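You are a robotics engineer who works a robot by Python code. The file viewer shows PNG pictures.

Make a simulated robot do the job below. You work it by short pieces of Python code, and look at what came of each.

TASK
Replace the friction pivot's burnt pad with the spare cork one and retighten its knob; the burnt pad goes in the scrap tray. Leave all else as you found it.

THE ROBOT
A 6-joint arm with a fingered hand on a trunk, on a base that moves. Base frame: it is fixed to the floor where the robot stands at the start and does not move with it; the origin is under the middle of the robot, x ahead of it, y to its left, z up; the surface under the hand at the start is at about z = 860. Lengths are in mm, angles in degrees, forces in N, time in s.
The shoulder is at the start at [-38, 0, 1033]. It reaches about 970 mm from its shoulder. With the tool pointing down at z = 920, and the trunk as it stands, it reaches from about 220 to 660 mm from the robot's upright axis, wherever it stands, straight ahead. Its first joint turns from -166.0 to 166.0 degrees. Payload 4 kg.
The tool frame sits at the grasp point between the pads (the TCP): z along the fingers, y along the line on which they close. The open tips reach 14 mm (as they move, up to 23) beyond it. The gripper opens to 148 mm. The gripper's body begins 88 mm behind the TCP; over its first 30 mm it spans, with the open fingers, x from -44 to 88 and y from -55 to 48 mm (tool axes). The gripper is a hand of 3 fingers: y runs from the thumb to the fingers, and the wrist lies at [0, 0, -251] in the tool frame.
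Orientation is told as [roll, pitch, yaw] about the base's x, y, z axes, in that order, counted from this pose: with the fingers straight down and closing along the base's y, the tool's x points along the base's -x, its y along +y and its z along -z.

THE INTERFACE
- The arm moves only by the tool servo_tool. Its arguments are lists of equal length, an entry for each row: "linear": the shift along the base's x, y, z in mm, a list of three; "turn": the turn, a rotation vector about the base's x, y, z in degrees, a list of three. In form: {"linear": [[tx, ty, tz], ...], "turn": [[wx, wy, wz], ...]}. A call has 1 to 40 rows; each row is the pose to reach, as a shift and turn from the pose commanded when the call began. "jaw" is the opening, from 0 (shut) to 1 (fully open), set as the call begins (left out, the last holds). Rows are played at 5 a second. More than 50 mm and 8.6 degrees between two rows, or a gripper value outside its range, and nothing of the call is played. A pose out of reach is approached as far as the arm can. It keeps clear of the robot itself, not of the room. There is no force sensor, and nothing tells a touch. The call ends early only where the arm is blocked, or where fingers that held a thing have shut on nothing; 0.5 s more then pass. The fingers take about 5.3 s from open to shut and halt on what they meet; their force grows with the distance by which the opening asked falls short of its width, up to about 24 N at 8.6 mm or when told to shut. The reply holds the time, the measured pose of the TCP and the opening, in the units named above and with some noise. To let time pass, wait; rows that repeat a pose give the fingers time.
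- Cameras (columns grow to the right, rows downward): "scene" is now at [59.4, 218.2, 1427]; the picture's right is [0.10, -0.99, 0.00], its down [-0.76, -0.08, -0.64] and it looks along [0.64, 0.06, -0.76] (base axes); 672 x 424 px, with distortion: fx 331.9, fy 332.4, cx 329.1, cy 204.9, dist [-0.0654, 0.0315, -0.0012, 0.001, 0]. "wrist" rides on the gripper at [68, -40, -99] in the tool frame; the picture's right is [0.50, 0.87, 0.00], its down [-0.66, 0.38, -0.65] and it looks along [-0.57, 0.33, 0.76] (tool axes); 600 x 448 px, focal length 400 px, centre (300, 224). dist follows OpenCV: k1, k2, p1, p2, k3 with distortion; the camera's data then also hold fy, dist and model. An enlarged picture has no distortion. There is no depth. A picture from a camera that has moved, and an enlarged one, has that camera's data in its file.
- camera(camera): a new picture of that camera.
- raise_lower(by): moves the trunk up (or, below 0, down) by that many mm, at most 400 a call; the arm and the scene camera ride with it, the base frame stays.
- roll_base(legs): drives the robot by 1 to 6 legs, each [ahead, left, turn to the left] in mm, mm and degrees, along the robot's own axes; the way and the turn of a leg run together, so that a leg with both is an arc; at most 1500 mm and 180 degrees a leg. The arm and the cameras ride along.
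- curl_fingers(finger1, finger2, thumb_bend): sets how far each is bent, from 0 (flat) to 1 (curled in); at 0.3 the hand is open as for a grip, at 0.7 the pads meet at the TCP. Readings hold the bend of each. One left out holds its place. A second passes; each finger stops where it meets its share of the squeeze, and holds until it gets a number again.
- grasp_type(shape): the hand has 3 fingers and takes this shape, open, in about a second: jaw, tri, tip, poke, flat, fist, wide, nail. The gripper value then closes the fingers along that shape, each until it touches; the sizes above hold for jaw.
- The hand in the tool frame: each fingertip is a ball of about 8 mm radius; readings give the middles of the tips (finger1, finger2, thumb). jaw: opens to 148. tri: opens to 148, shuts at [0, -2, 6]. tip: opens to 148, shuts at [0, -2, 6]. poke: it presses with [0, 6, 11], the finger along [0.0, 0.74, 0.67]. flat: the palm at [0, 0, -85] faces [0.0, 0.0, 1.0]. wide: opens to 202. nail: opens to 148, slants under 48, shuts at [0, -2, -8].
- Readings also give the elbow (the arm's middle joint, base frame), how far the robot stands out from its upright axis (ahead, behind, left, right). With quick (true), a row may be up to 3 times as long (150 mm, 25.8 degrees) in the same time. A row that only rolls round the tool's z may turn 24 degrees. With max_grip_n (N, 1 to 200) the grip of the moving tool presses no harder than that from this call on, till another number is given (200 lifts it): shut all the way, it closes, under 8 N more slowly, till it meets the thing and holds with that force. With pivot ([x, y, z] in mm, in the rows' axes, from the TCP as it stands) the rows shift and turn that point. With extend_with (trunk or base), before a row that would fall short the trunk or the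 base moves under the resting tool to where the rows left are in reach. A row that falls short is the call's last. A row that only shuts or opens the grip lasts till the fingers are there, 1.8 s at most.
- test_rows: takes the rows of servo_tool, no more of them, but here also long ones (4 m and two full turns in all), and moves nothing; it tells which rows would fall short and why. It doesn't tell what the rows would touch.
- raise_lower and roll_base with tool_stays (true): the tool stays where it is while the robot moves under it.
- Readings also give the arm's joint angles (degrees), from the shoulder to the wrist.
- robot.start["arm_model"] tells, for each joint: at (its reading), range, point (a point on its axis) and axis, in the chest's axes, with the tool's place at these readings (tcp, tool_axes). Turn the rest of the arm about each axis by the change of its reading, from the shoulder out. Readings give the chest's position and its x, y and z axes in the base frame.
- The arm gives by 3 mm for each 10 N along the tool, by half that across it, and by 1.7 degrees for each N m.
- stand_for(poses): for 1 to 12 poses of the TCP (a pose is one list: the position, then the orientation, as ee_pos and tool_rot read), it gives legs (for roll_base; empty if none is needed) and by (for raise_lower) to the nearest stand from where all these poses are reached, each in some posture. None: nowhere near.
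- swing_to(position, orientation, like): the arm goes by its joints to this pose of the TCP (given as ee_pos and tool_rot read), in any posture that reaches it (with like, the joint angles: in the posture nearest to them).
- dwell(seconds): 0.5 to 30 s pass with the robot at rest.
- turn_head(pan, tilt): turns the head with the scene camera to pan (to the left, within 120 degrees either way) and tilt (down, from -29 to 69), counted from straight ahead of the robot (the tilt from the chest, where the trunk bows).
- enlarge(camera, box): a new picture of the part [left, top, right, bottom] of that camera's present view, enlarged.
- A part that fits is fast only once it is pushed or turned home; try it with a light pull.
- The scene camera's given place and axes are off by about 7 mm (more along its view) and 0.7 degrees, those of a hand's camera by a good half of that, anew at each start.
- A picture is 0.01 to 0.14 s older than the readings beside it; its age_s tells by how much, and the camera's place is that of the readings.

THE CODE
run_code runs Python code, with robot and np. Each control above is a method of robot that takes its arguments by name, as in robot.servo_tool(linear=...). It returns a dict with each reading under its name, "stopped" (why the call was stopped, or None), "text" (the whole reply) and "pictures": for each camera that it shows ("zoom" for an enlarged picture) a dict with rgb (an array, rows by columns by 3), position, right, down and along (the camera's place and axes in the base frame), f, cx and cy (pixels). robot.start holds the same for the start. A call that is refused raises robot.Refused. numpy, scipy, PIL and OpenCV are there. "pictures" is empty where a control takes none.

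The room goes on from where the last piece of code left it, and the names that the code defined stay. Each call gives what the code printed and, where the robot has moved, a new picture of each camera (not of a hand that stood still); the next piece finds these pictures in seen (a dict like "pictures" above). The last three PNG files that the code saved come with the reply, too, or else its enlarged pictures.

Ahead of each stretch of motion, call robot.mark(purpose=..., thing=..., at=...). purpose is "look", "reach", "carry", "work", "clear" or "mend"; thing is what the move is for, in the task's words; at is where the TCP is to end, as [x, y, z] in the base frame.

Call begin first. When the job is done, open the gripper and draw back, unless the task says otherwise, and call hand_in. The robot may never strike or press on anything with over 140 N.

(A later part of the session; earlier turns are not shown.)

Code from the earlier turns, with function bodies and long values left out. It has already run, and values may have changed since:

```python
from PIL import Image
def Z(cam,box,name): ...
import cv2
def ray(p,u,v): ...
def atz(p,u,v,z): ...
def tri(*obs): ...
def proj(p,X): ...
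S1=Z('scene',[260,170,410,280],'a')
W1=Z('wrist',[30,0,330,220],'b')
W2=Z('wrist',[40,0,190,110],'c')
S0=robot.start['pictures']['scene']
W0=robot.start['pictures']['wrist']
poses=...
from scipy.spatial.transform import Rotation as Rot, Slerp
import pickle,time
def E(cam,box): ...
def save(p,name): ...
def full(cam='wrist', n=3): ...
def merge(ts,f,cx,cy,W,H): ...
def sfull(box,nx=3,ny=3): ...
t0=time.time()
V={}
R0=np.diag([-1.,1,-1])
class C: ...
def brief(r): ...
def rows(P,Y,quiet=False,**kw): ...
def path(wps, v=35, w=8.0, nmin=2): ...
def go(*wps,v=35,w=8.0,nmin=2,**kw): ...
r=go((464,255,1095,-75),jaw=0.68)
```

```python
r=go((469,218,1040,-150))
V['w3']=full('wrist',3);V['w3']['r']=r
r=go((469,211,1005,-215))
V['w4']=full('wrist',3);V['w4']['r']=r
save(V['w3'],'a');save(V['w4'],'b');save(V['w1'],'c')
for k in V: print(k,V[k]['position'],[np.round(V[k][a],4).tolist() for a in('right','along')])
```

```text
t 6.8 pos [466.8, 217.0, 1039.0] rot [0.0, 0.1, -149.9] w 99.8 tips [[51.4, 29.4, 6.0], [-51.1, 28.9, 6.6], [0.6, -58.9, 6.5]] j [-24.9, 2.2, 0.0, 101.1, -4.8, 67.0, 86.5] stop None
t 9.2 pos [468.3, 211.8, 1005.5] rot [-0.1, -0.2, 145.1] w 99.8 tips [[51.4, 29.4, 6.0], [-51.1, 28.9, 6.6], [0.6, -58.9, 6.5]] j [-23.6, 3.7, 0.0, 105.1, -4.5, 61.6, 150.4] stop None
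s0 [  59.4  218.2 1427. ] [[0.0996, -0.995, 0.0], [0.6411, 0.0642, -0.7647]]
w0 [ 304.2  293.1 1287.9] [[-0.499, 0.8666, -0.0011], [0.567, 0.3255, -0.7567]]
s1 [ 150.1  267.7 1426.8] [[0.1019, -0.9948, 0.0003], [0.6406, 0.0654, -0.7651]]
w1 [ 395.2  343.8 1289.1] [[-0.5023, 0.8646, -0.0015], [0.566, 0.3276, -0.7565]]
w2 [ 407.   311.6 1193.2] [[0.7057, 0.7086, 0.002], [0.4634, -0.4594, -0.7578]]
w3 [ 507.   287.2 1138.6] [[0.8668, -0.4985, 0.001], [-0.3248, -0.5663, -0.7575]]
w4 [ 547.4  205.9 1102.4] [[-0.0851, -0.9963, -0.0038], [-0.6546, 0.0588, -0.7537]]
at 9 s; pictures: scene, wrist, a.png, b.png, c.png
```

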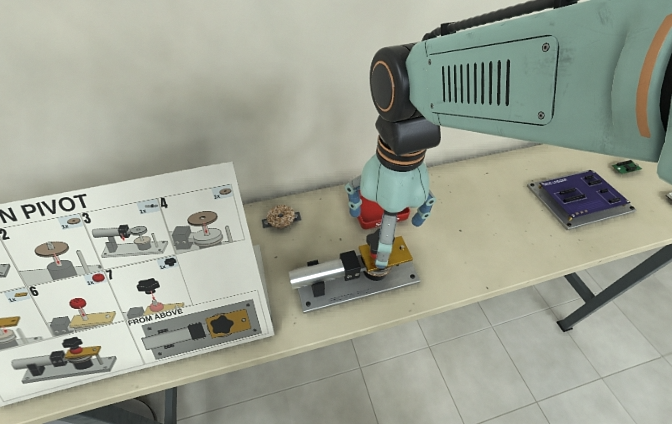

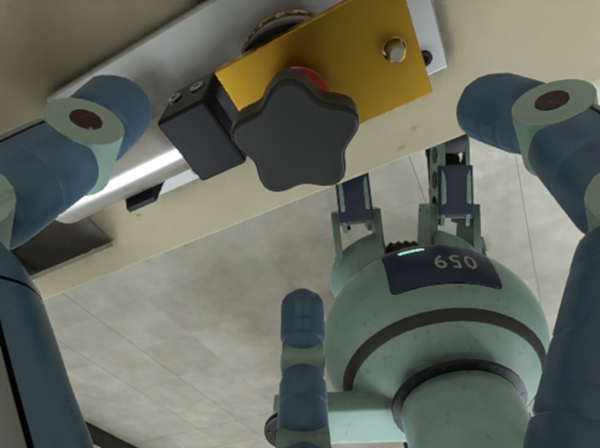

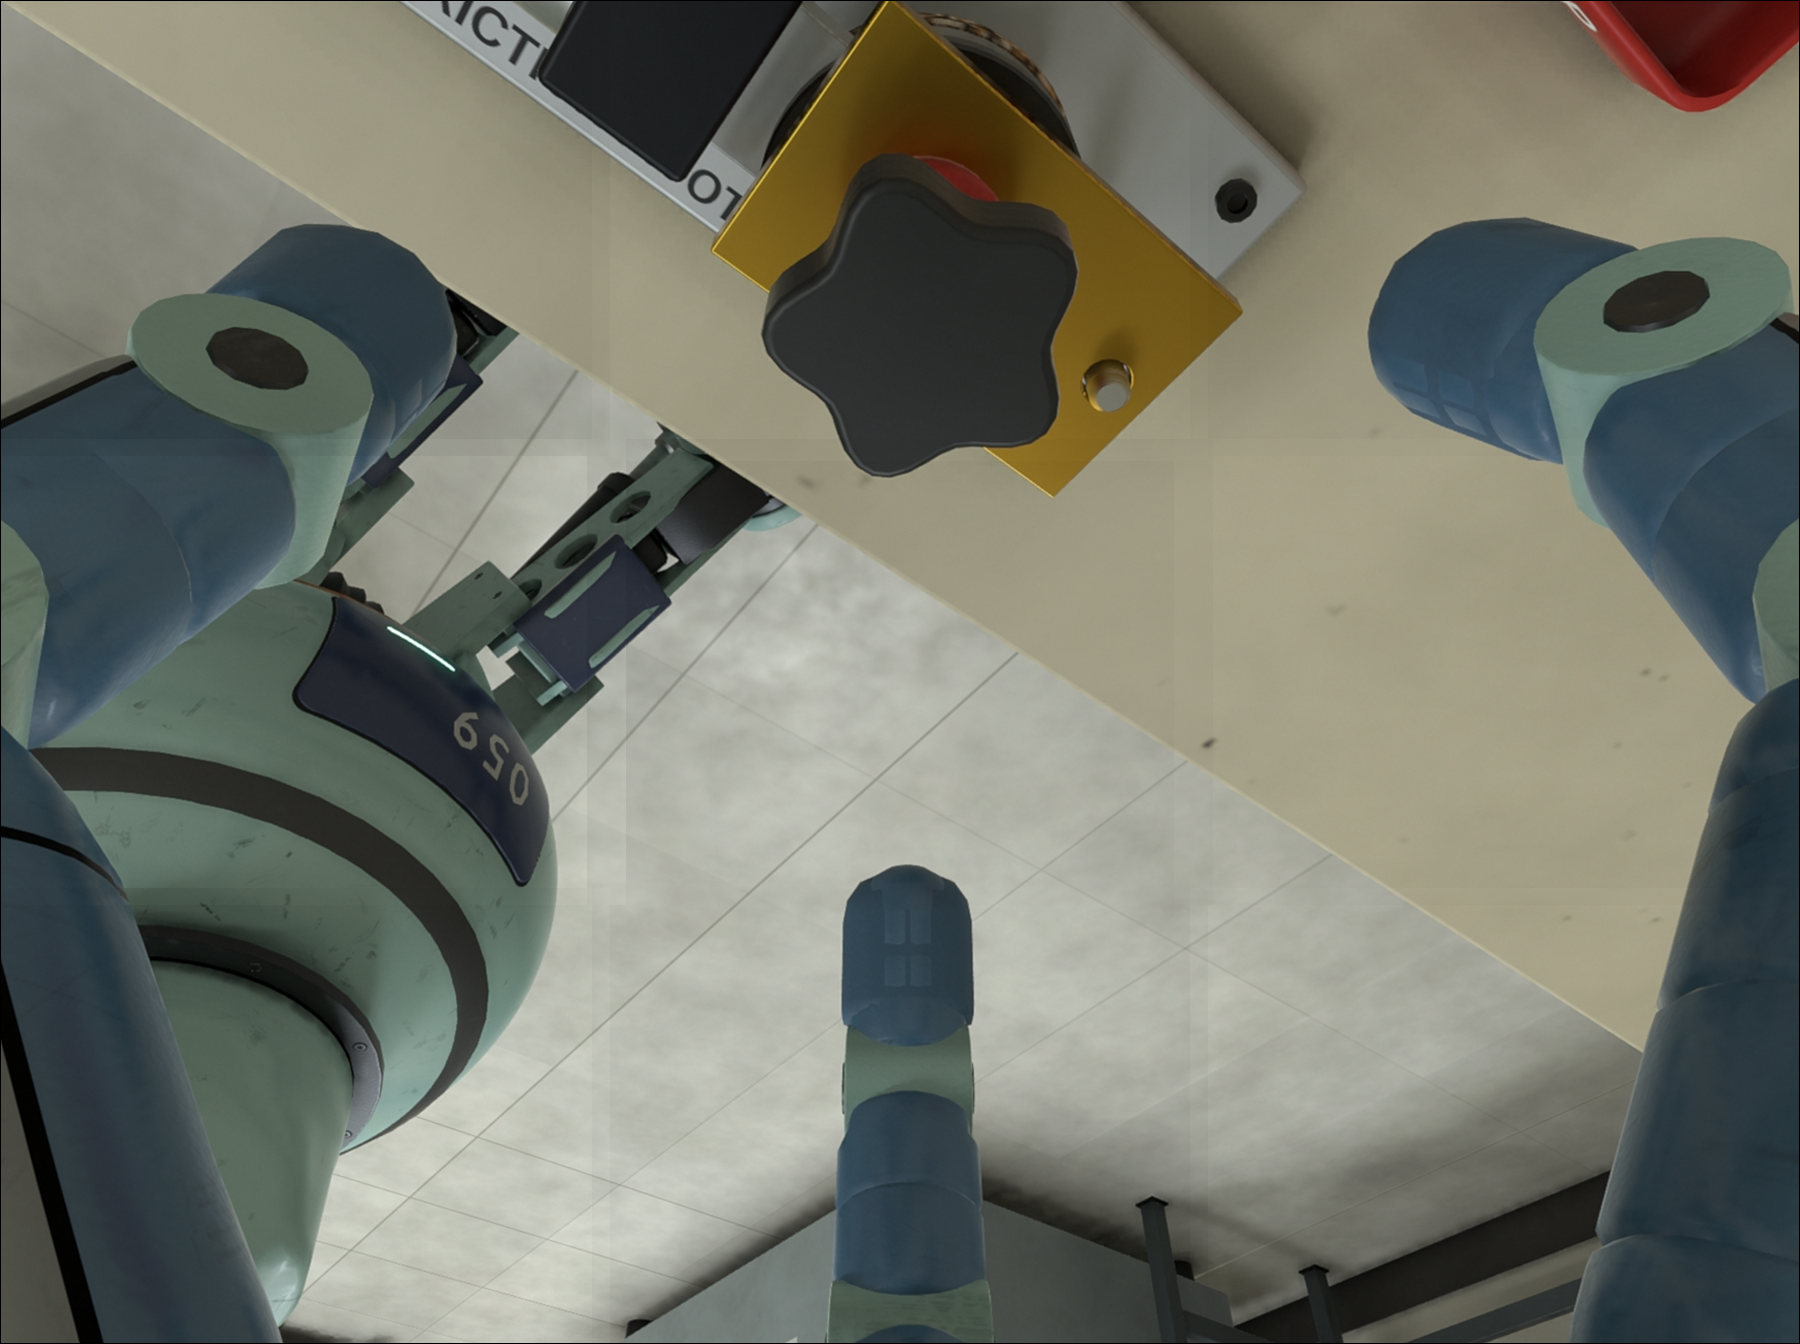

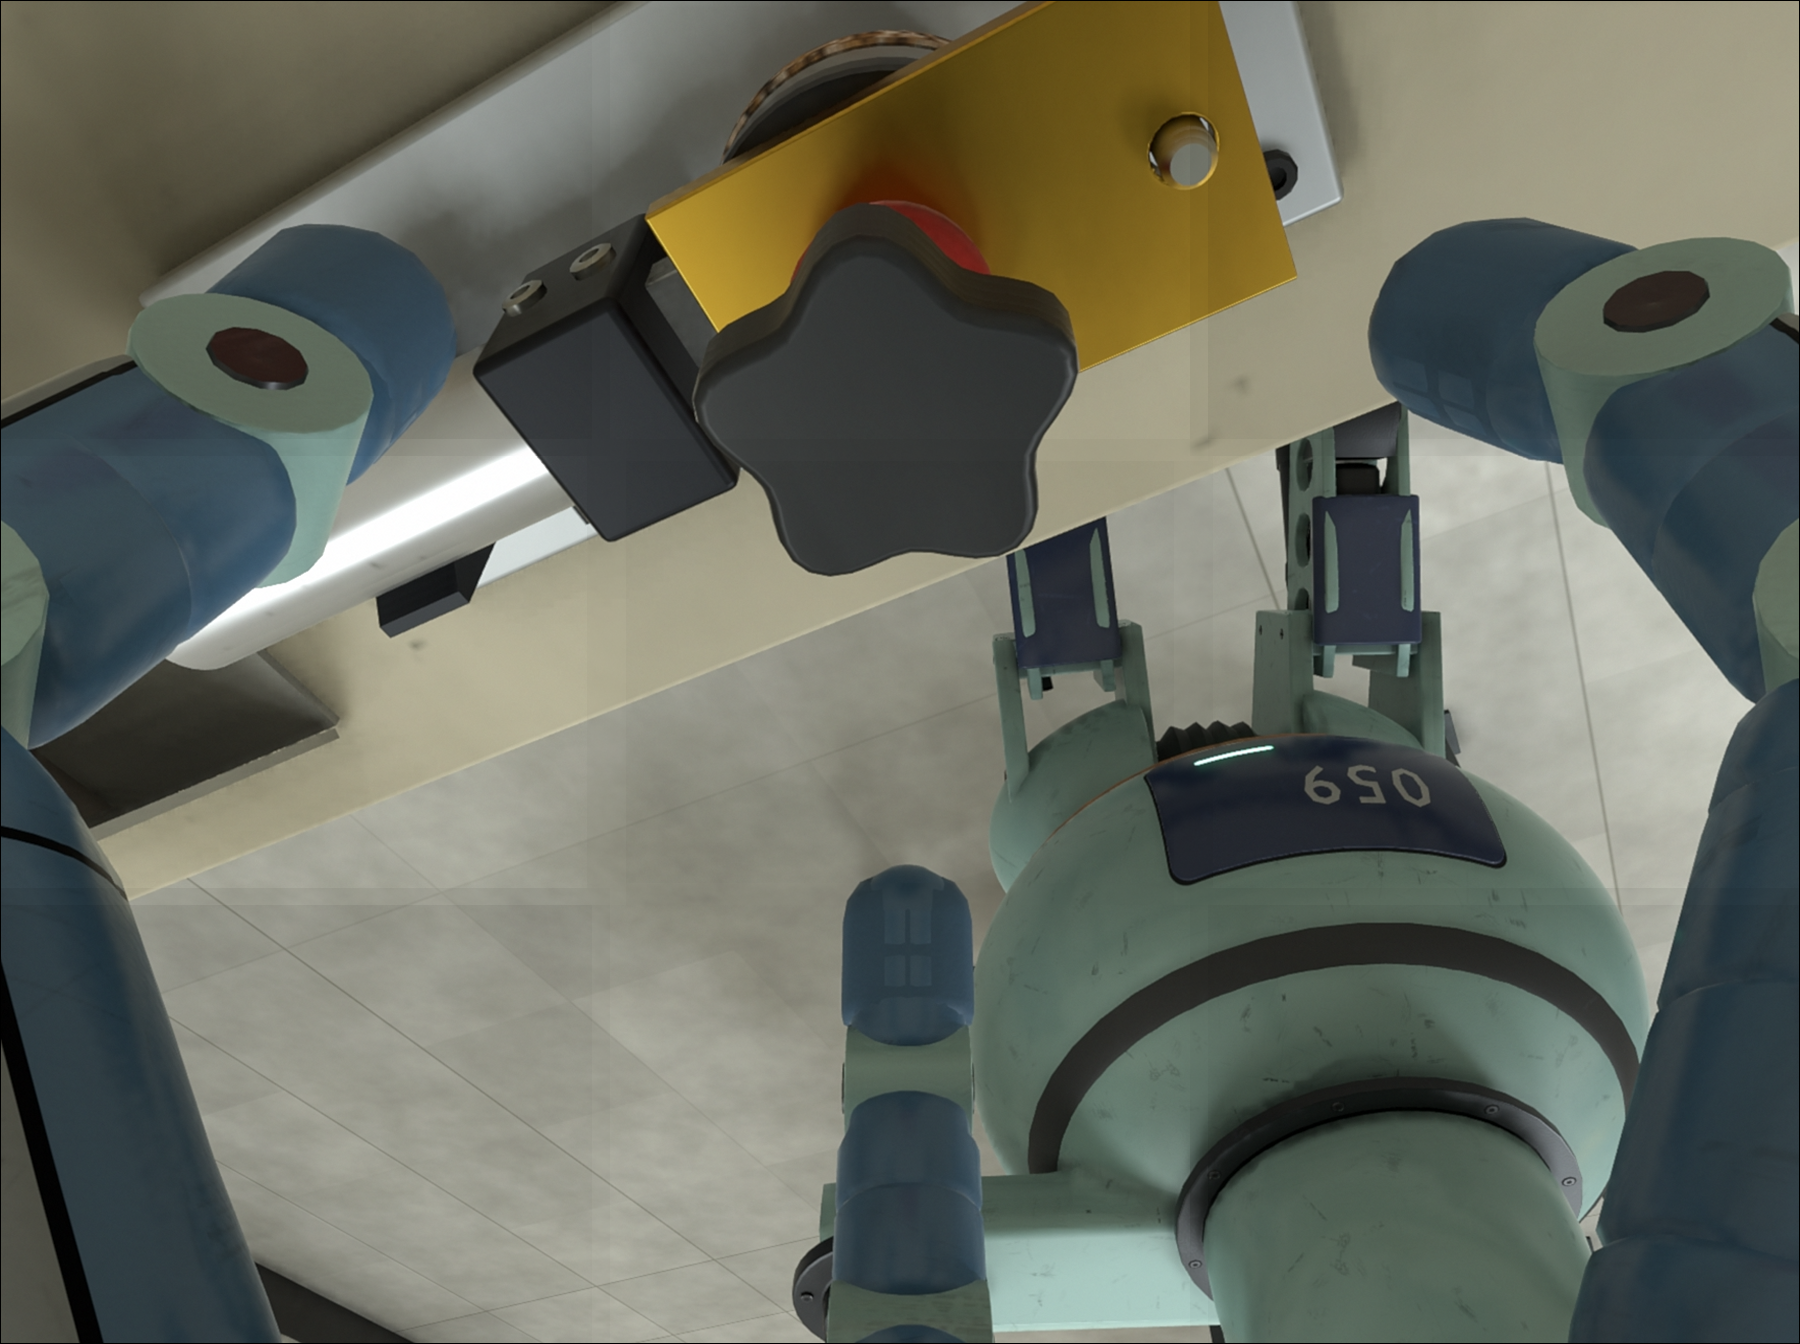

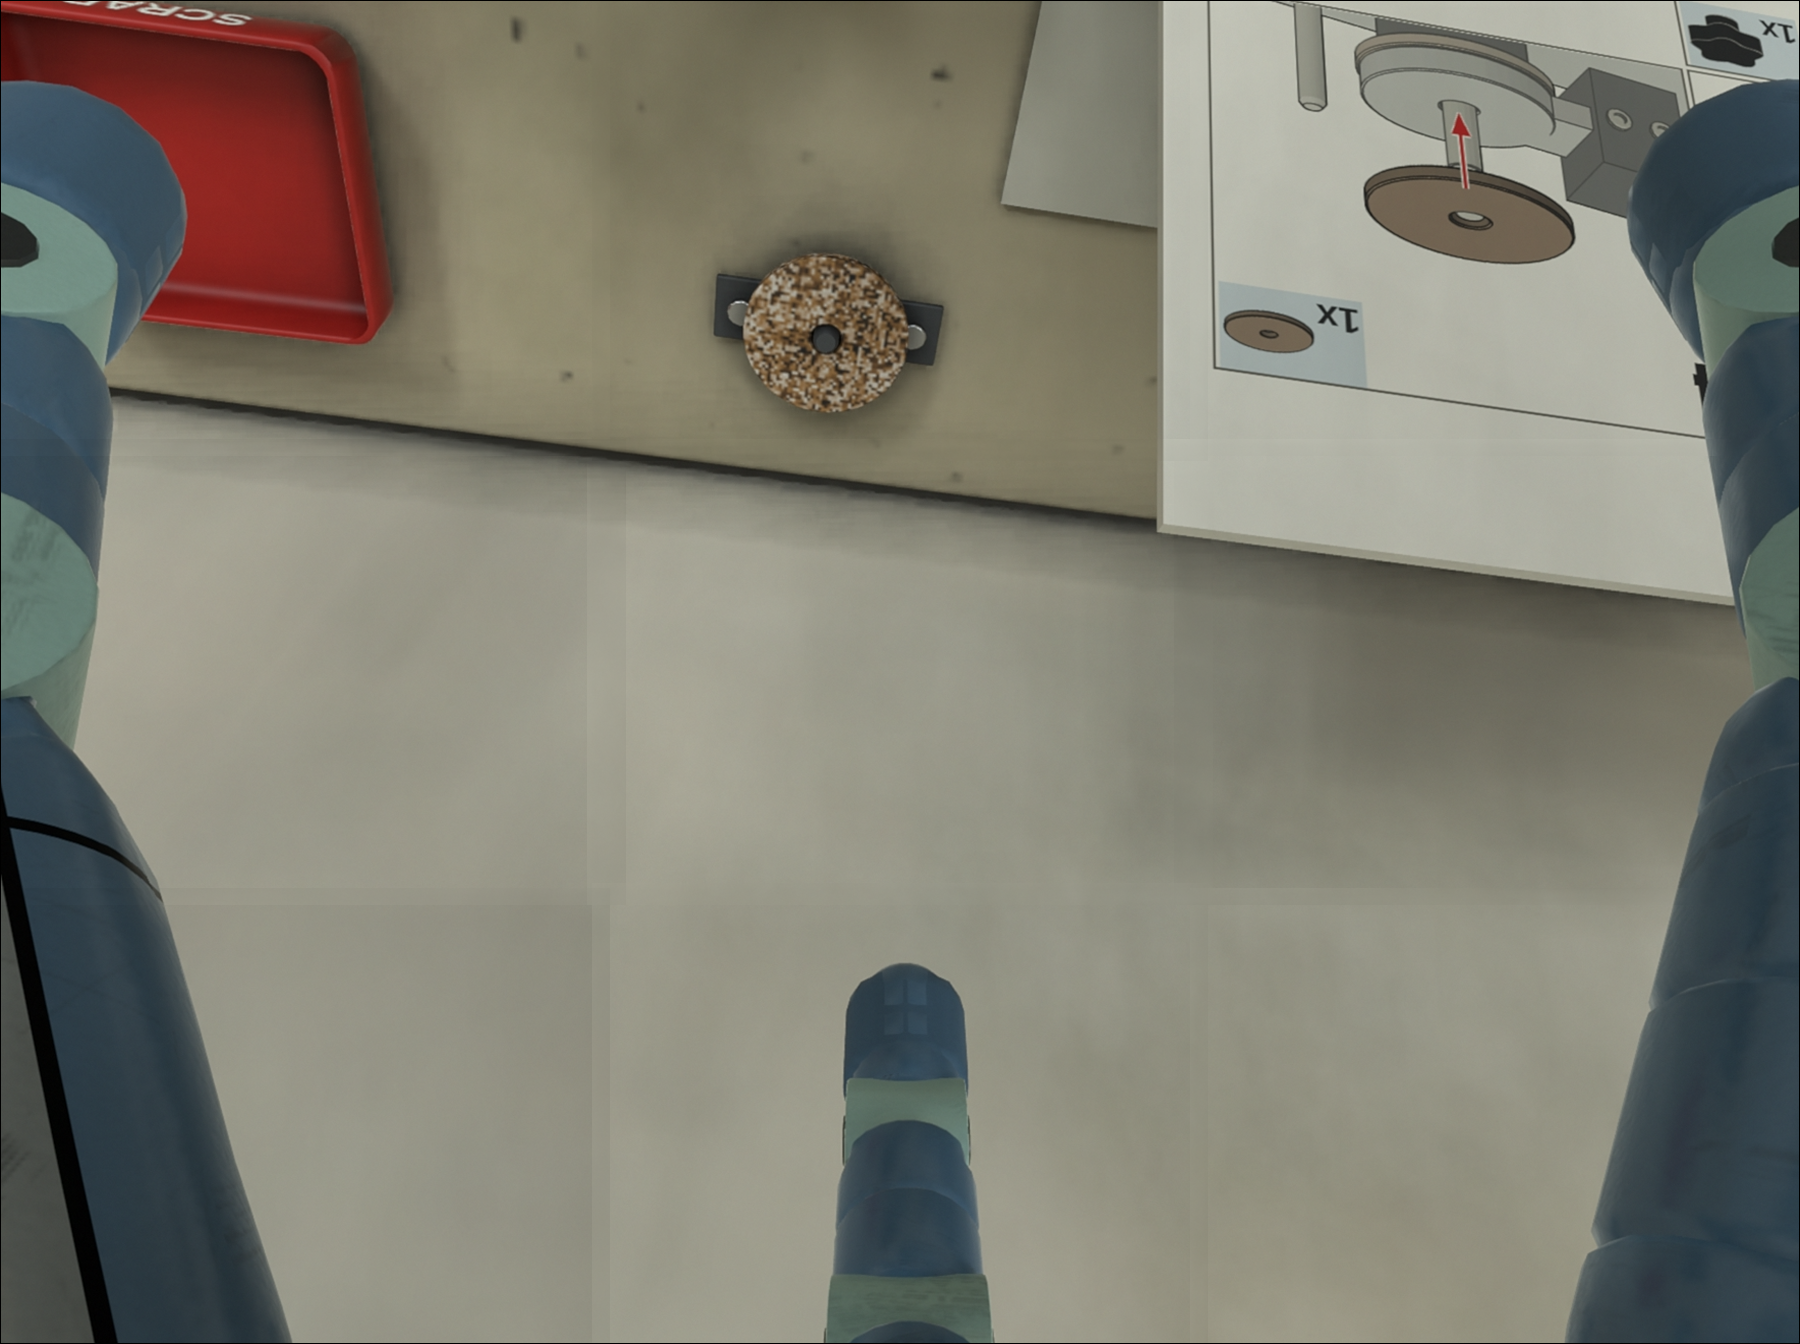

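```python
from scipy.optimize import least_squares
O={}
O['s0']=dict(pBL=(644,360),pFL=(689,479),pFR=(934,425),pBR=(879,310),pin=(881,359),sFL=(368,665),sFR=(942,530),A=(560,350),B=(204,441),C=(460,146),D=(1031,159),sp=(233,222),spR=(321,230),spL=(155,263),st=(115,379))
O['s1']=dict(pBL=(650,390),pFL=(701,516),pFR=(934,458),pBR=(873,337),pin=(880,392),sFL=(387,690),sFR=(934,547),A=(556,353),B=(220,446),C=(452,144),D=(992,157),sp=(244,227),spR=(326,231),spL=(169,264),st=(133,383))
O['w0']=dict(pBL=(475,214),pFL=(461,27),pBR=(182,174),pin=(187,91),sFL=(868,16),A=(570,331),B=(930,363),C=(606,589),sp=(832,571),spR=(757,544),spL=(910,562),st=(984,459),sheet=(1087,919))
O['w1']=dict(A=(517,29),B=(940,73),C=(566,376),sp=(826,341),spR=(739,313),spL=(915,337),st=(1002,204),sheet=(1162,524))
O['w2']=dict(pFL=(724,117),pBL=(945,213),pBR=(812,507),pFR=(622,439),sFR=(620,356),A=(1180,181),D=(991,751),F=(371,601),spR=(1638,33))
O['w3']=dict(pFL=(713,250),pFR=(1054,496),pBR=(1242,312),pin=(1112,397),F=(1208,743))
O['w4']=dict(pBL=(647,218),pFR=(1296,274),pin=(1190,165))
def Rcam(p):
    M=np.stack([p['right'],p['down'],p['along']],1).astype(float);u,_,vt=np.linalg.svd(M);return u@vt
def adj(p,*ds):
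    R=Rcam(p);t=np.array(p['position'],float)
    for d in ds:
        t=t+R@d[:3];R=R@Rot.from_rotvec(np.radians(d[3:6])).as_matrix()
    q=dict(p);q.update(position=t,right=R[:,0],down=R[:,1],along=R[:,2]);return q
def BA(O,flat=(('A','B','C','D','F'),('pBL','pFL','pFR','pBR')),show=True):
    views=list(O);names=sorted({n for v in O for n in O[v] if sum(n in O[u] for u in O)>1})
    X0=np.array([tri(*[(V[v],*O[v][n]) for v in views if n in O[v]])[0] for n in names])
    nv=len(views)
    def un(x): return x[:6],x[6:12],x[12:12+6*nv].reshape(-1,6),x[12+6*nv:].reshape(-1,3)
    def res(x):
        mw,ms,dv,X=un(x);out=[mw/[3,3,3,.35,.35,.35],ms/[5,5,8,.6,.6,.6],(dv/[.6,.6,.6,.12,.12,.12]).ravel()]
        for g in flat:
            z=np.array([X[names.index(n),2] for n in g if n in names]);out.append((z-z.mean())/.2)
        for i,v in enumerate(views):
            q=adj(V[v],dv[i],mw if v[0]=='w' else ms)
            ns=[n for n in O[v] if n in names]
            out.append(((proj(q,X[[names.index(n) for n in ns]])-np.array([O[v][n] for n in ns]))/1.3).ravel())
        return np.concatenate(out)
    s=least_squares(res,np.r_[np.zeros(12+6*nv),X0.ravel()],loss='soft_l1',f_scale=2)
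    mw,ms,dv,X=un(s.x);sd=np.sqrt(np.diag(np.linalg.inv(s.jac.T@s.jac)));smw,sms,_,sX=un(sd)
    if show:
        print('rms',np.sqrt(np.mean(s.fun**2)),'max',np.abs(s.fun).max())
        print('mw',np.round(mw,2).tolist(),np.round(smw,2).tolist());print('ms',np.round(ms,2).tolist())
        for i,v in enumerate(views): print(v,np.round(dv[i],2).tolist())
        for n,x,e in zip(names,X,sX): print(n,x,e)
    return mw,ms,{v:adj(V[v],dv[i],mw if v[0]=='w' else ms) for i,v in enumerate(views)},dict(zip(names,X))
mw,ms,A,X=BA(O)
for i in range(3): 
    q=E('wrist',[200,50,400,200]);print(q['position'],q['along'].tolist())
```

```text
rms 0.3390904221062741 max 1.2315988492159278
mw [-0.76, 0.3, -0.03, -0.11, 0.18, 0.13] [0.82, 1.94, 2.22, 0.15, 0.19, 0.2]
ms [2.44, 4.28, -7.24, 0.74, -0.41, -0.14]
s0 [0.01, 0.06, -0.13, -0.0, 0.0, -0.03]
s1 [0.02, 0.0, 0.09, 0.03, -0.02, 0.02]
w0 [0.21, 0.27, 0.05, -0.04, 0.06, -0.06]
w1 [-0.11, -0.23, 0.25, 0.05, 0.02, 0.04]
w2 [-0.26, 0.08, -0.09, -0.03, -0.07, 0.0]
w3 [-0.0, -0.2, -0.04, 0.02, -0.01, 0.02]
w4 [0.13, 0.11, -0.17, -0.01, 0.01, 0.0]
A [541.1 286.3 859.6] [0.9 0.7 3.5]
B [483.9 411.2 859.6] [0.9 0.9 3.5]
C [649.5 342.1 859.6] [1.5 1.1 3.5]
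D [666.1 104.2 859.6] [1.8 1.5 3.5]
F [458.3   1.1 859.6] [1.3 2.  3.5]
pBL [483.9 249.6 924.2] [0.5 0.5 3.1]
pBR [515.  171.5 924.2] [0.7 0.7 3.1]
pFL [435.9 230.7 924.2] [0.5 0.5 3.1]
pFR [467.  152.4 924.1] [0.7 0.8 3.1]
pin [487.1 171.1 930.8] [0.6 0.7 3.1]
sFL [388.  331.  872.2] [0.9 0.7 3.7]
sFR [462.2 143.5 872.3] [0.8 0.9 3.3]
sheet [ 469.6  436.2 1124.4] [1.3 1.2 3.2]
sp [578.3 419.4 877.7] [1.7 1.2 4. ]
spL [566.3 450.3 863.8] [1.7 1.3 4.1]
spR [590.9 388.8 863.8] [1.6 1.1 4. ]
st [509.5 452.2 859.5] [1.3 1.2 3.9]
[ 547.4  205.9 1102.4] [-0.6546, 0.0588, -0.7537]
[ 547.4  205.9 1102.4] [-0.6546, 0.0588, -0.7537]
[ 547.4  205.9 1102.4] [-0.6546, 0.0588, -0.7537]
at 9 s; pictures: 083_zoom.png, 084_zoom.png, 085_zoom.png
```

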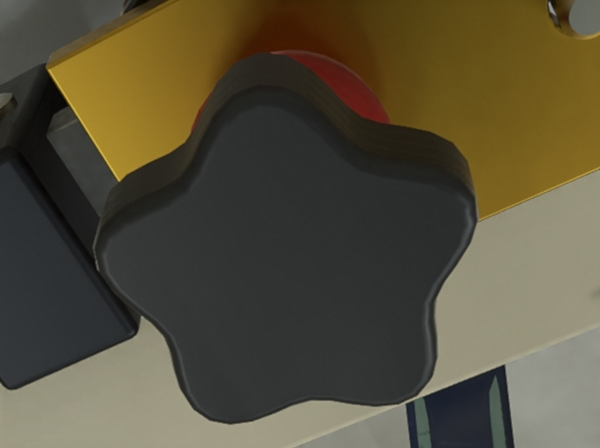

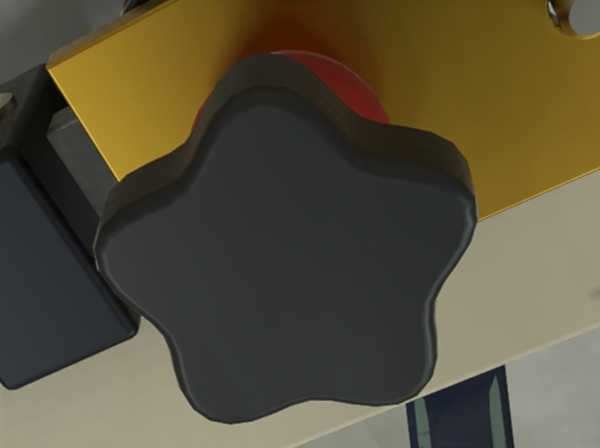

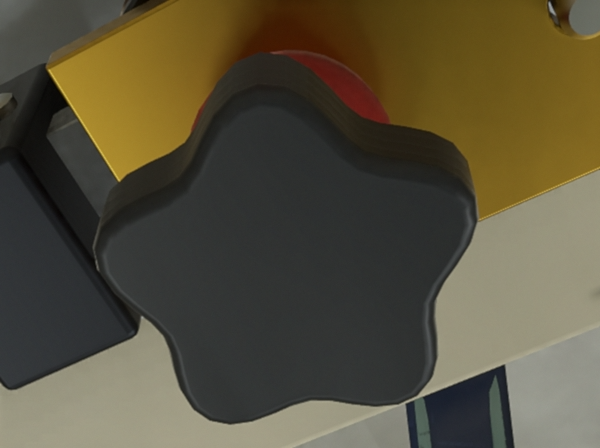

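```python
def Rtool(r): return Rot.from_euler('xyz',r['tool_rot'],degrees=True).as_matrix()@R0
V['w0']['r']=robot.start
for k in('w0','w2','w3','w4'):
    r_=V[k]['r'];Rt=Rtool(r_)
    print(k,Rt.T@(V[k]['position']-np.array(r_['ee_pos'])),np.round(Rt.T@Rcam(V[k]),4).T.tolist())
def rect(p,c,z,half=40,s=6):
    n=int(2*half*s);g=(np.arange(n)-n/2)/s
    yy,xx=np.meshgrid(-g,-g)   # up = +x, left = +y
    P=np.stack([c[0]+xx,c[1]+yy,np.full_like(xx,z)],-1)
    uv=proj(p,P).astype(np.float32)
    return cv2.remap(p['rgb'],uv[...,0],uv[...,1],cv2.INTER_LINEAR)
def gam(im,g=.6): return (255*(im/255.)**g).astype(np.uint8)
ux=(X['pBR']-X['pBL']+X['pFR']-X['pFL']);ux[2]=0;ux/=np.linalg.norm(ux);uy=np.array([-ux[1],ux[0],0])
print('ux',ux.tolist(),np.degrees(np.arctan2(ux[1],ux[0])),np.linalg.norm(X['pBR']-X['pBL']),np.linalg.norm(X['pFL']-X['pBL']))
print(tri((A['w4'],895,417),(A['w3'],915,337),(A['w2'],775,362),(A['s1'],765,364),(A['s0'],753,314)))
ims=[]
for k in('w2','w3','w4','s1'):
    im=gam(rect(A[k],(469,217),967,35,6)).copy()
    for rr in(20,26): cv2.circle(im,(210,210),rr*6,(0,255,0),1)
    ims.append(im)
save(np.vstack([np.hstack(ims[:2]),np.hstack(ims[2:])]),'a')
def drawball(im,p,c,rad,col=(255,255,0)):
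    d=c-p['position'];D=np.linalg.norm(d);d/=D;a=np.cross(d,[0,0,1.]);a/=np.linalg.norm(a);b=np.cross(d,a)
    t=np.linspace(0,2*np.pi,60);rr=rad/np.sqrt(1-(rad/D)**2)
    uv=proj(p,c+rr*(np.outer(np.cos(t),a)+np.outer(np.sin(t),b)))
    cv2.polylines(im,[np.round(uv*16).astype(np.int32)],True,col,2,cv2.LINE_AA,4)
ks=('w0','w2','w3','w4')
tc=np.mean([Rtool(V[k]['r']).T@(V[k]['position']-np.array(V[k]['r']['ee_pos'])) for k in ks],0)
Rc=Rot.from_matrix([Rtool(V[k]['r']).T@Rcam(V[k]) for k in ks]).mean().as_matrix()
def intool(p):
    q=dict(p);q.update(position=tc,right=Rc[:,0],down=Rc[:,1],along=Rc[:,2]);return adj(q,mw)
im=V['w4']['rgb'].copy();q=intool(V['w4'])
for a in(30,150,270): drawball(im,q,np.array([58.9*np.cos(np.radians(a)),58.9*np.sin(np.radians(a)),6.2]),8)
save(cv2.resize(im[180:1060,180:1680],None,fx=.6,fy=.6,interpolation=cv2.INTER_AREA),'b')
```

```text
w0 [ 68.3 -40.2 -98.3] [[0.5005, 0.8657, 0.0011], [-0.6547, 0.3794, -0.6538], [-0.5664, 0.3265, 0.7567]]
w2 [ 69.2 -38.3 -98. ] [[0.4988, 0.8667, -0.0002], [-0.6552, 0.3768, -0.6548], [-0.5675, 0.3267, 0.7558]]
w3 [ 70.2 -40.6 -99.5] [[0.4999, 0.8661, -0.0001], [-0.6552, 0.3781, -0.654], [-0.5664, 0.3271, 0.7565]]
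w4 [ 67.9 -40.6 -97.1] [[0.5003, 0.8659, 0.0006], [-0.6536, 0.3781, -0.6556], [-0.5679, 0.3276, 0.7551]]
ux [0.36940951104864794, -0.9292667072196221, 0.0] -68.32079508463914 84.14142103375146 51.59162365891321
(array([469.7, 214.3, 966.1]), [1.4, 1.6, 0.8, 0.1, 1.0])
at 9 s; pictures: a.png, b.png
```

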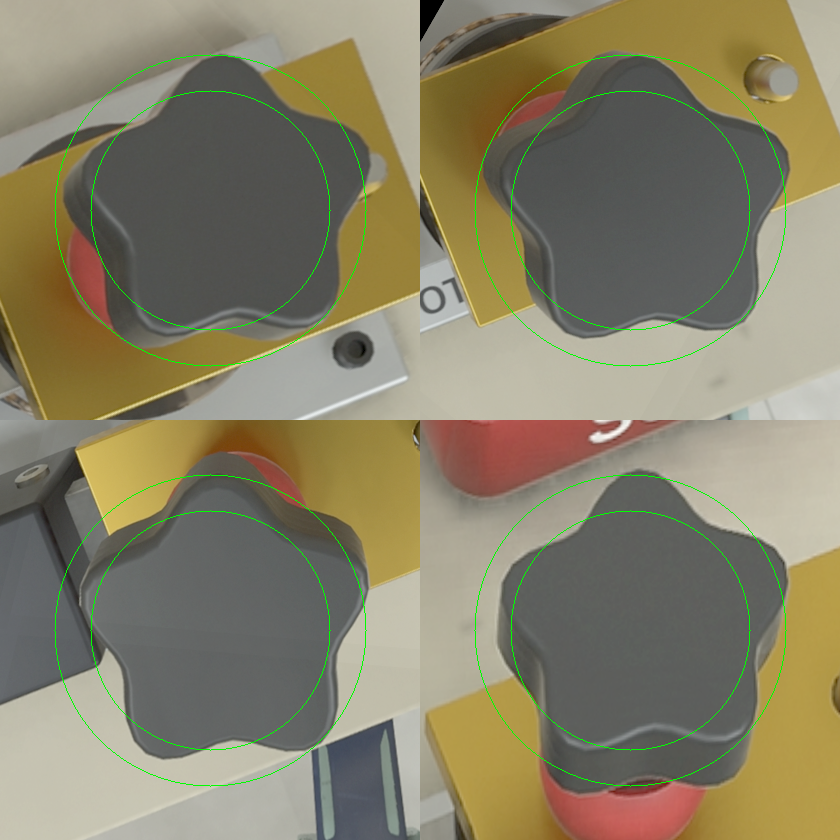

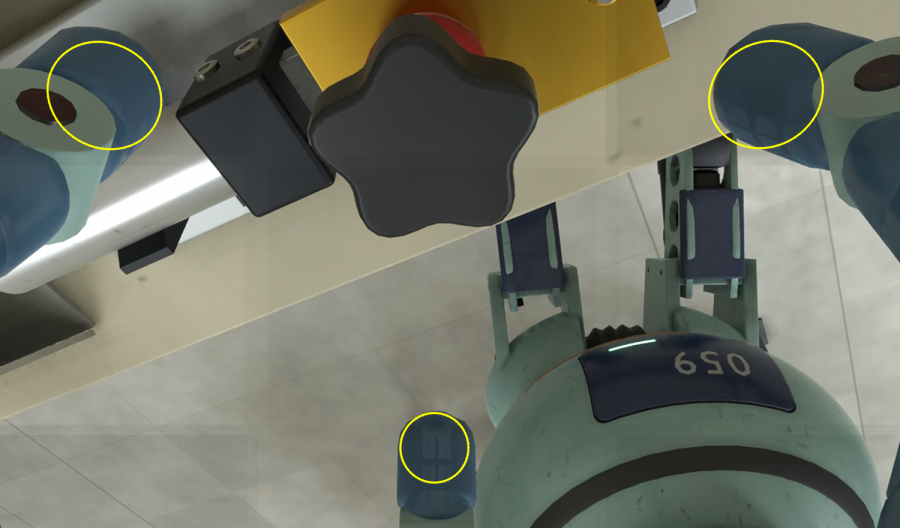

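```python
import inspect
tc=np.array([68.45,-39.55,-98.6])
def BA(O,flat=(('A','B','C','D','F'),('pBL','pFL','pFR','pBR')),show=True):
    views=list(O);names=sorted({n for v in O for n in O[v] if sum(n in O[u] for u in O)>1})
    X0=np.array([tri(*[(V[v],*O[v][n]) for v in views if n in O[v]])[0] for n in names])
    nv=len(views)
    base=dict(V['w4']);base.update(position=tc,right=Rc[:,0],down=Rc[:,1],along=Rc[:,2])
    tips=np.array([[50.9*np.cos(np.radians(a)),50.9*np.sin(np.radians(a)),6.2] for a in(30,150,270)])
    def un(x): return x[:6],x[6:12],x[12:12+6*nv].reshape(-1,6),x[12+6*nv:].reshape(-1,3)
    def res(x):
        mw,ms,dv,X=un(x);out=[mw/[3,3,3,.35,.35,.35],ms/[5,5,8,.6,.6,.6],(dv/[.5,.5,.5,.1,.1,.1]).ravel()]
        u=proj(adj(base,mw),tips)[:,0];out.append([(u[1]-907)/2,((u[0]+u[2])/2-912)/3])
        out.append([(X[names.index('A'),2]-860)/2])
        for g in flat:
            z=np.array([X[names.index(n),2] for n in g if n in names]);out.append((z-z.mean())/.2)
        for i,v in enumerate(views):
            q=adj(V[v],dv[i],mw if v[0]=='w' else ms)
            ns=[n for n in O[v] if n in names]
            out.append(((proj(q,X[[names.index(n) for n in ns]])-np.array([O[v][n] for n in ns]))/1.0).ravel())
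        return np.concatenate(out)
    s=least_squares(res,np.r_[np.zeros(12+6*nv),X0.ravel()],loss='soft_l1',f_scale=2)
    mw,ms,dv,X=un(s.x);sd=np.sqrt(np.diag(np.linalg.inv(s.jac.T@s.jac)));smw,sms,_,sX=un(sd)
    if show:
        print('rms',np.sqrt(np.mean(s.fun**2)),'max',np.abs(s.fun).max())
        print('mw',np.round(mw,2).tolist(),np.round(smw,2).tolist());print('ms',np.round(ms,2).tolist())
        print({n:np.round(x,1).tolist() for n,x in zip(names,X)})
    return mw,ms,{v:adj(V[v],dv[i],mw if v[0]=='w' else ms) for i,v in enumerate(views)},dict(zip(names,X))
mw,ms,A,X=BA(O)
def tcp_of(p,adjusted=False):
    if adjusted:
        q=intool(p);Rt=Rcam(p)@Rcam(q).T;t=p['position']-Rt@q['position']
    else:
        Rt=Rcam(p)@Rc.T;t=p['position']-Rt@tc
    return t,np.round(Rot.from_matrix(Rt@R0).as_euler('xyz',degrees=True),2).tolist()
for k,c in(('w1',(463.7,382.1,1189.6)),('w2',(464,255,1095)),('w3',(469,218,1040)),('w4',(469,211,1005))):
    print(k,tcp_of(V[k])[0]-c,tcp_of(V[k])[1],tcp_of(A[k],True)[0]-c,tcp_of(A[k],True)[1])
print('stud',(X['pBL']+X['pFL'])/2+28*ux,X['pin']-46*ux)
print(robot.test_rows(linear=[[1,3,-41]]*4,turn=[[0,0,-16.7],[0,0,90],[0,0,200],[0,0,318]])['text'])
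```

```text
rms 0.4243940803452828 max 1.5658597027536416
mw [-1.56, 0.23, 0.27, -0.1, 0.27, 0.15] [0.46, 1.31, 1.51, 0.13, 0.16, 0.15]
ms [3.13, 4.83, -6.32, 0.79, -0.49, -0.16]
{'A': [540.9, 286.5, 860.1], 'B': [483.8, 411.2, 860.1], 'C': [649.1, 342.3, 860.0], 'D': [665.8, 104.9, 860.1], 'F': [458.5, 1.9, 860.0], 'pBL': [483.7, 249.8, 924.4], 'pBR': [514.8, 171.8, 924.5], 'pFL': [435.8, 230.8, 924.4], 'pFR': [466.9, 152.8, 924.3], 'pin': [487.0, 171.5, 931.0], 'sFL': [388.1, 330.9, 872.4], 'sFR': [462.2, 143.9, 872.6], 'sheet': [469.8, 435.8, 1124.4], 'sp': [577.9, 419.4, 878.2], 'spL': [565.9, 450.3, 864.4], 'spR': [590.5, 388.9, 864.3], 'st': [509.2, 452.1, 859.9]}
w1 [-0.2  1.3  0.8] [-0.08, 0.0, 0.17] [-0.3  1.3  0.4] [-0.06, 0.08, 0.15]
w2 [-1.   1.2 -0.6] [0.04, 0.2, -74.87] [-1.1  1.1 -0.5] [0.02, 0.16, -74.91]
w3 [-1.2  0.8 -0.2] [0.0, 0.15, -149.9] [-0.9  0.9 -0.4] [-0.01, 0.19, -149.91]
w4 [-0.7  2.  -0.9] [-0.07, -0.28, 145.13] [-0.9  1.6 -0.6] [-0.03, -0.28, 145.15]
stud [470.1 214.3 924.4] [470.  214.2 931. ]
every row is in reach
fingertips at the last pose, as now bent (base frame): [[452.0, 157.0, 958.0], [429.0, 257.0, 958.0], [525.0, 227.0, 958.0]]
at 9 s; pictures: scene, wrist
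```

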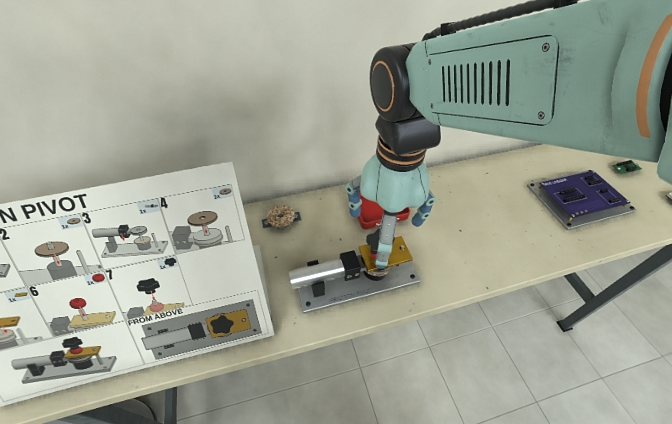

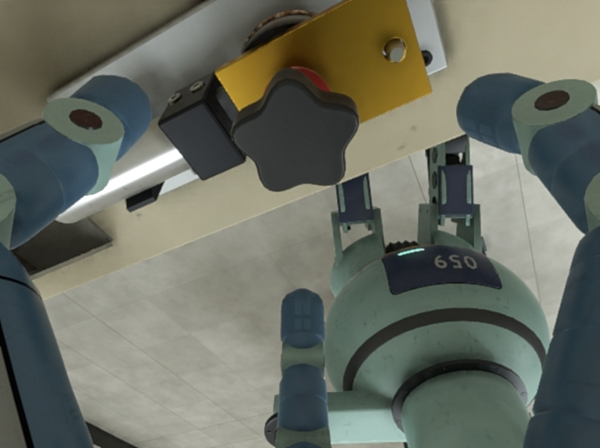

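```python
C.p=C.p+np.array([-0.9,1.2,-0.4]);C.yaw+=0.1
SX,SY=470.05,214.25
robot.mark(purpose='reach',thing="friction pivot's knob",at=[SX,SY,964])
r=go((SX,SY,985,-231.7),(SX,SY,964,-231.7),v=14,jaw=0.45)
print(tcp_of(r['pictures']['wrist']))
r=rows([C.p],[C.yaw],jaw=0)
print(tcp_of(r['pictures']['wrist']));print(r['text'])
def radii(r): return [round(float(np.hypot(t[0],t[1])),1) for t in r['fingertips']]
print(radii(r))
K0=E('scene',[345,205,425,290]);save(K0,'a')
```

```text
t 10.7 pos [468.6, 213.0, 964.3] rot [0.2, 0.1, 128.3] w 65.6 tips [[36.0, 19.9, 6.2], [-34.8, 20.5, 6.1], [-0.2, -40.6, 5.9]] j [-23.6, 6.7, 0.0, 108.3, -5.3, 55.6, 168.1] stop None
Traceback (most recent call last):
  File "code12", line 6, in <module>
    print(tcp_of(r['pictures']['wrist']))
                 ~~~~~~~~~~~~~^^^^^^^^^
KeyError: 'wrist'
at 11 s; pictures: scene, wrist
```

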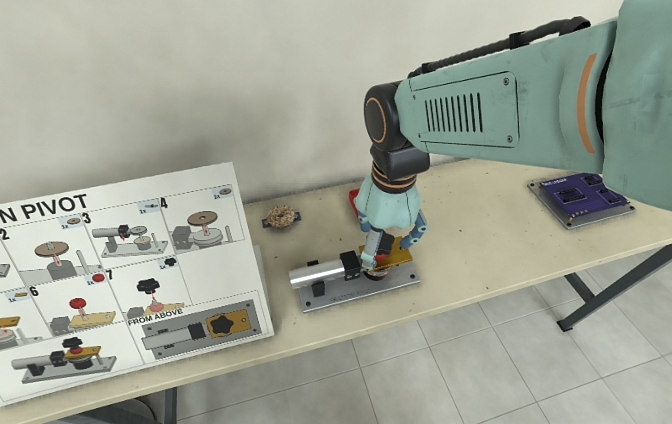

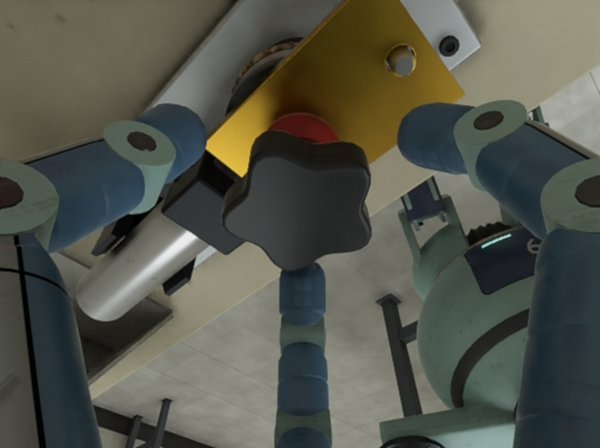

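```python
def radii(r): return [round(float(np.hypot(t[0],t[1])),1) for t in r['fingertips']]
def Wp(box=(150,0,500,280)):
    p=E('wrist',box);return adj(p,mw)
def ring(im,p,c,rad,col=(0,255,0),th=1):
    t=np.linspace(0,2*np.pi,90);P=np.array(c,float)+rad*np.stack([np.cos(t),np.sin(t),0*t],1)
    cv2.polylines(im,[np.round(proj(p,P)*16).astype(np.int32)],True,col,th,cv2.LINE_AA,4)
def dot(im,p,c,col=(255,0,255)):
    u=proj(p,c)
    if np.all(np.abs(u)<1e4): cv2.drawMarker(im,tuple(np.round(u).astype(int).tolist()),col,cv2.MARKER_CROSS,9,1)
p=Wp();print(tcp_of(p,True))
im=gam(p['rgb']).copy();ring(im,p,(SX,SY,966.5),25)
for n in('pin','pBL','pBR','pFR','pFL','sFR'): dot(im,p,X[n])
save(im,'a')
r=rows([C.p],[C.yaw],jaw=0);print(r['text']);print(radii(r))
p=Wp();print(tcp_of(p,True));save(gam(p['rgb']),'b')
```

```text
(array([469.8, 213.2, 963.6]), [0.33, 0.11, 128.38])
t 12.2 pos [468.3, 213.3, 963.9] rot [0.1, 0.1, 128.3] w 40.4 tips [[24.1, 15.7, 4.6], [-24.2, 14.9, 5.7], [-0.9, -28.4, 5.9]] j [-23.6, 6.7, 0.0, 108.4, -5.3, 55.5, 168.0] stop None
t: 12.2
ee_pos: [468.3, 213.3, 963.9]
tool_rot: [0.1, 0.1, 128.3]
gripper_width: 40.4
shape: jaw
bend: [0.59, 0.59, 0.59]
fingertips: [[24.1, 15.7, 4.6], [-24.2, 14.9, 5.7], [-0.9, -28.4, 5.9]]
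joint angles: [-23.6, 6.7, 0.0, 108.4, -5.3, 55.5, 168.0]
elbow: [194.3, 81.3, 1379.8]
joints allow a turn about the tool's z of: [0.0, -340.0]
trunk travel left (down, up): [-183.0, 134.0]
robot x, y, heading: [91.4, 49.3, 0.2]
stands out: [481.0, 312.0, 333.0, 260.0]
chest position: [22.6, 49.0, 1038.2]
chest axes: [[0.9828, 0.0023, -0.1847], [-0.0024, 1.0, -0.0001], [0.1847, 0.0005, 0.9828]]
head pan, tilt: [5.7, 49.9]
[28.8, 28.4, 28.4]
(array([469.5, 213.5, 963.1]), [0.29, 0.08, 128.41])
at 12 s; pictures: scene, wrist, a.png, b.png
```

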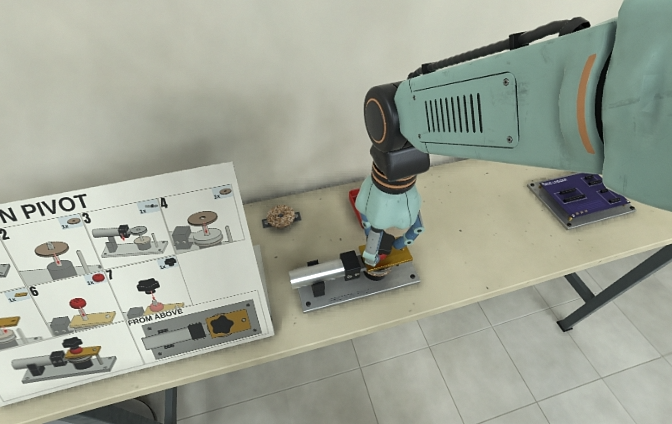

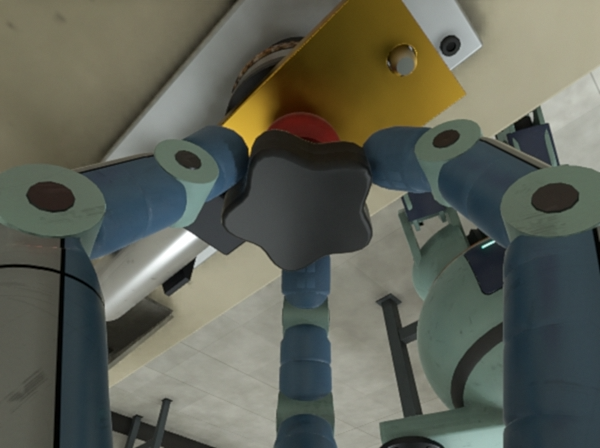

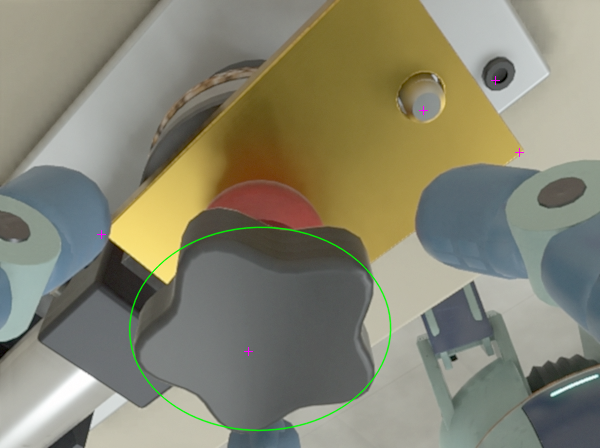

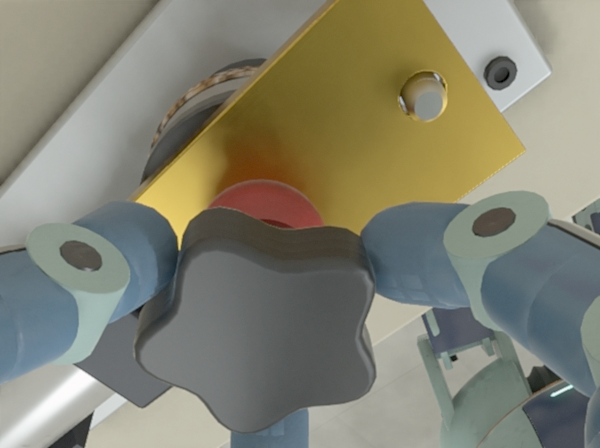

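```python
KB=(200,90,420,290)
Kref=E('wrist',KB)
robot.mark(purpose='work',thing="friction pivot's knob",at=[SX,SY,965])
y0=C.yaw
ims=[gam(Kref['rgb'])]
r=rows([C.p]*4,y0+np.array([3,9,16,20]));p=Wp(KB);print('lag',(C.yaw-r['tool_rot'][2]+180)%360-180,tcp_of(p,True),radii(r));ims.append(gam(p['rgb']))
save(np.hstack(ims),'a')
```

```text
t 13.4 pos [468.7, 212.8, 963.9] rot [-0.1, -0.2, 148.4] w 40.7 tips [[24.2, 15.5, 5.0], [-24.7, 14.5, 5.7], [-0.9, -28.4, 5.9]] j [-23.3, 6.7, 0.0, 108.3, -4.9, 55.4, 147.4] stop None
lag -0.10000000000002274 (array([470. , 214.1, 964. ]), [0.01, -0.2, 148.5]) [28.7, 28.6, 28.4]
at 13 s; pictures: scene, wrist, a.png
```

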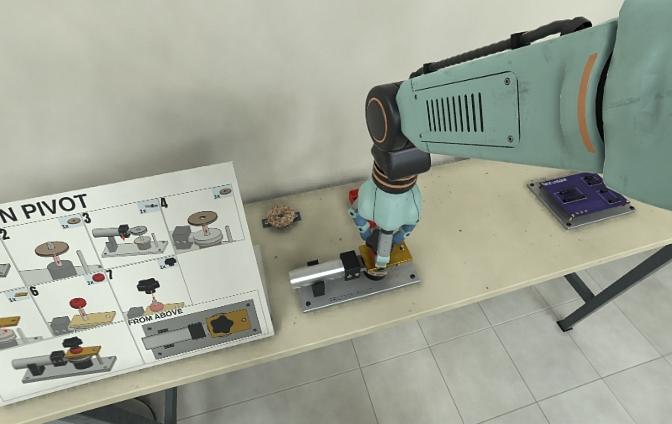

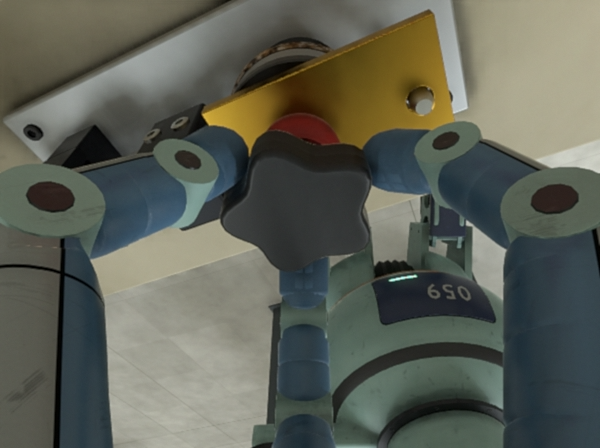

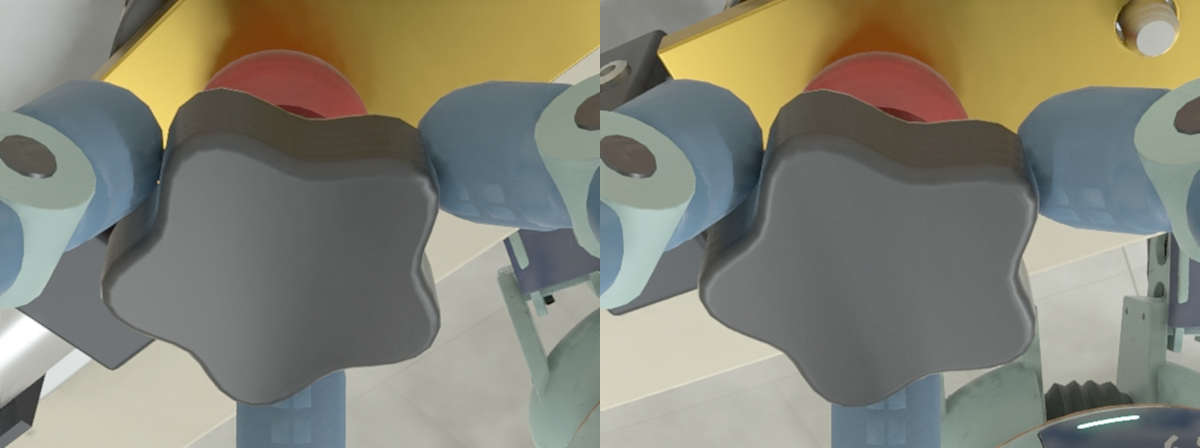

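```python
def twist(yaw,dz=0,w=21,**kw):
    tgt=(*(C.p+[0,0,dz]),yaw)
    try:
        return go(tgt,w=w,**kw)
    except robot.Refused as e:
        print('refused',e)
        raise
r=twist(104.3,dz=1.8)
p=Wp(KB);print(tcp_of(p,True),radii(r))
save(np.hstack([gam(Kref['rgb']),gam(p['rgb'])]),'a')
save(E('scene',[345,215,425,290]),'b')
```

```text
t 17.2 pos [468.2, 213.5, 964.8] rot [0.2, 0.1, 104.6] w 40.7 tips [[23.5, 14.5, 4.4], [-25.1, 13.7, 6.5], [-0.9, -28.4, 5.9]] j [-23.5, 6.5, 0.0, 108.3, -5.1, 55.7, -168.4] stop None
(array([468.8, 214.5, 965.3]), [0.17, 0.06, 104.64]) [27.6, 28.6, 28.4]
at 17 s; pictures: scene, wrist, a.png, b.png
```

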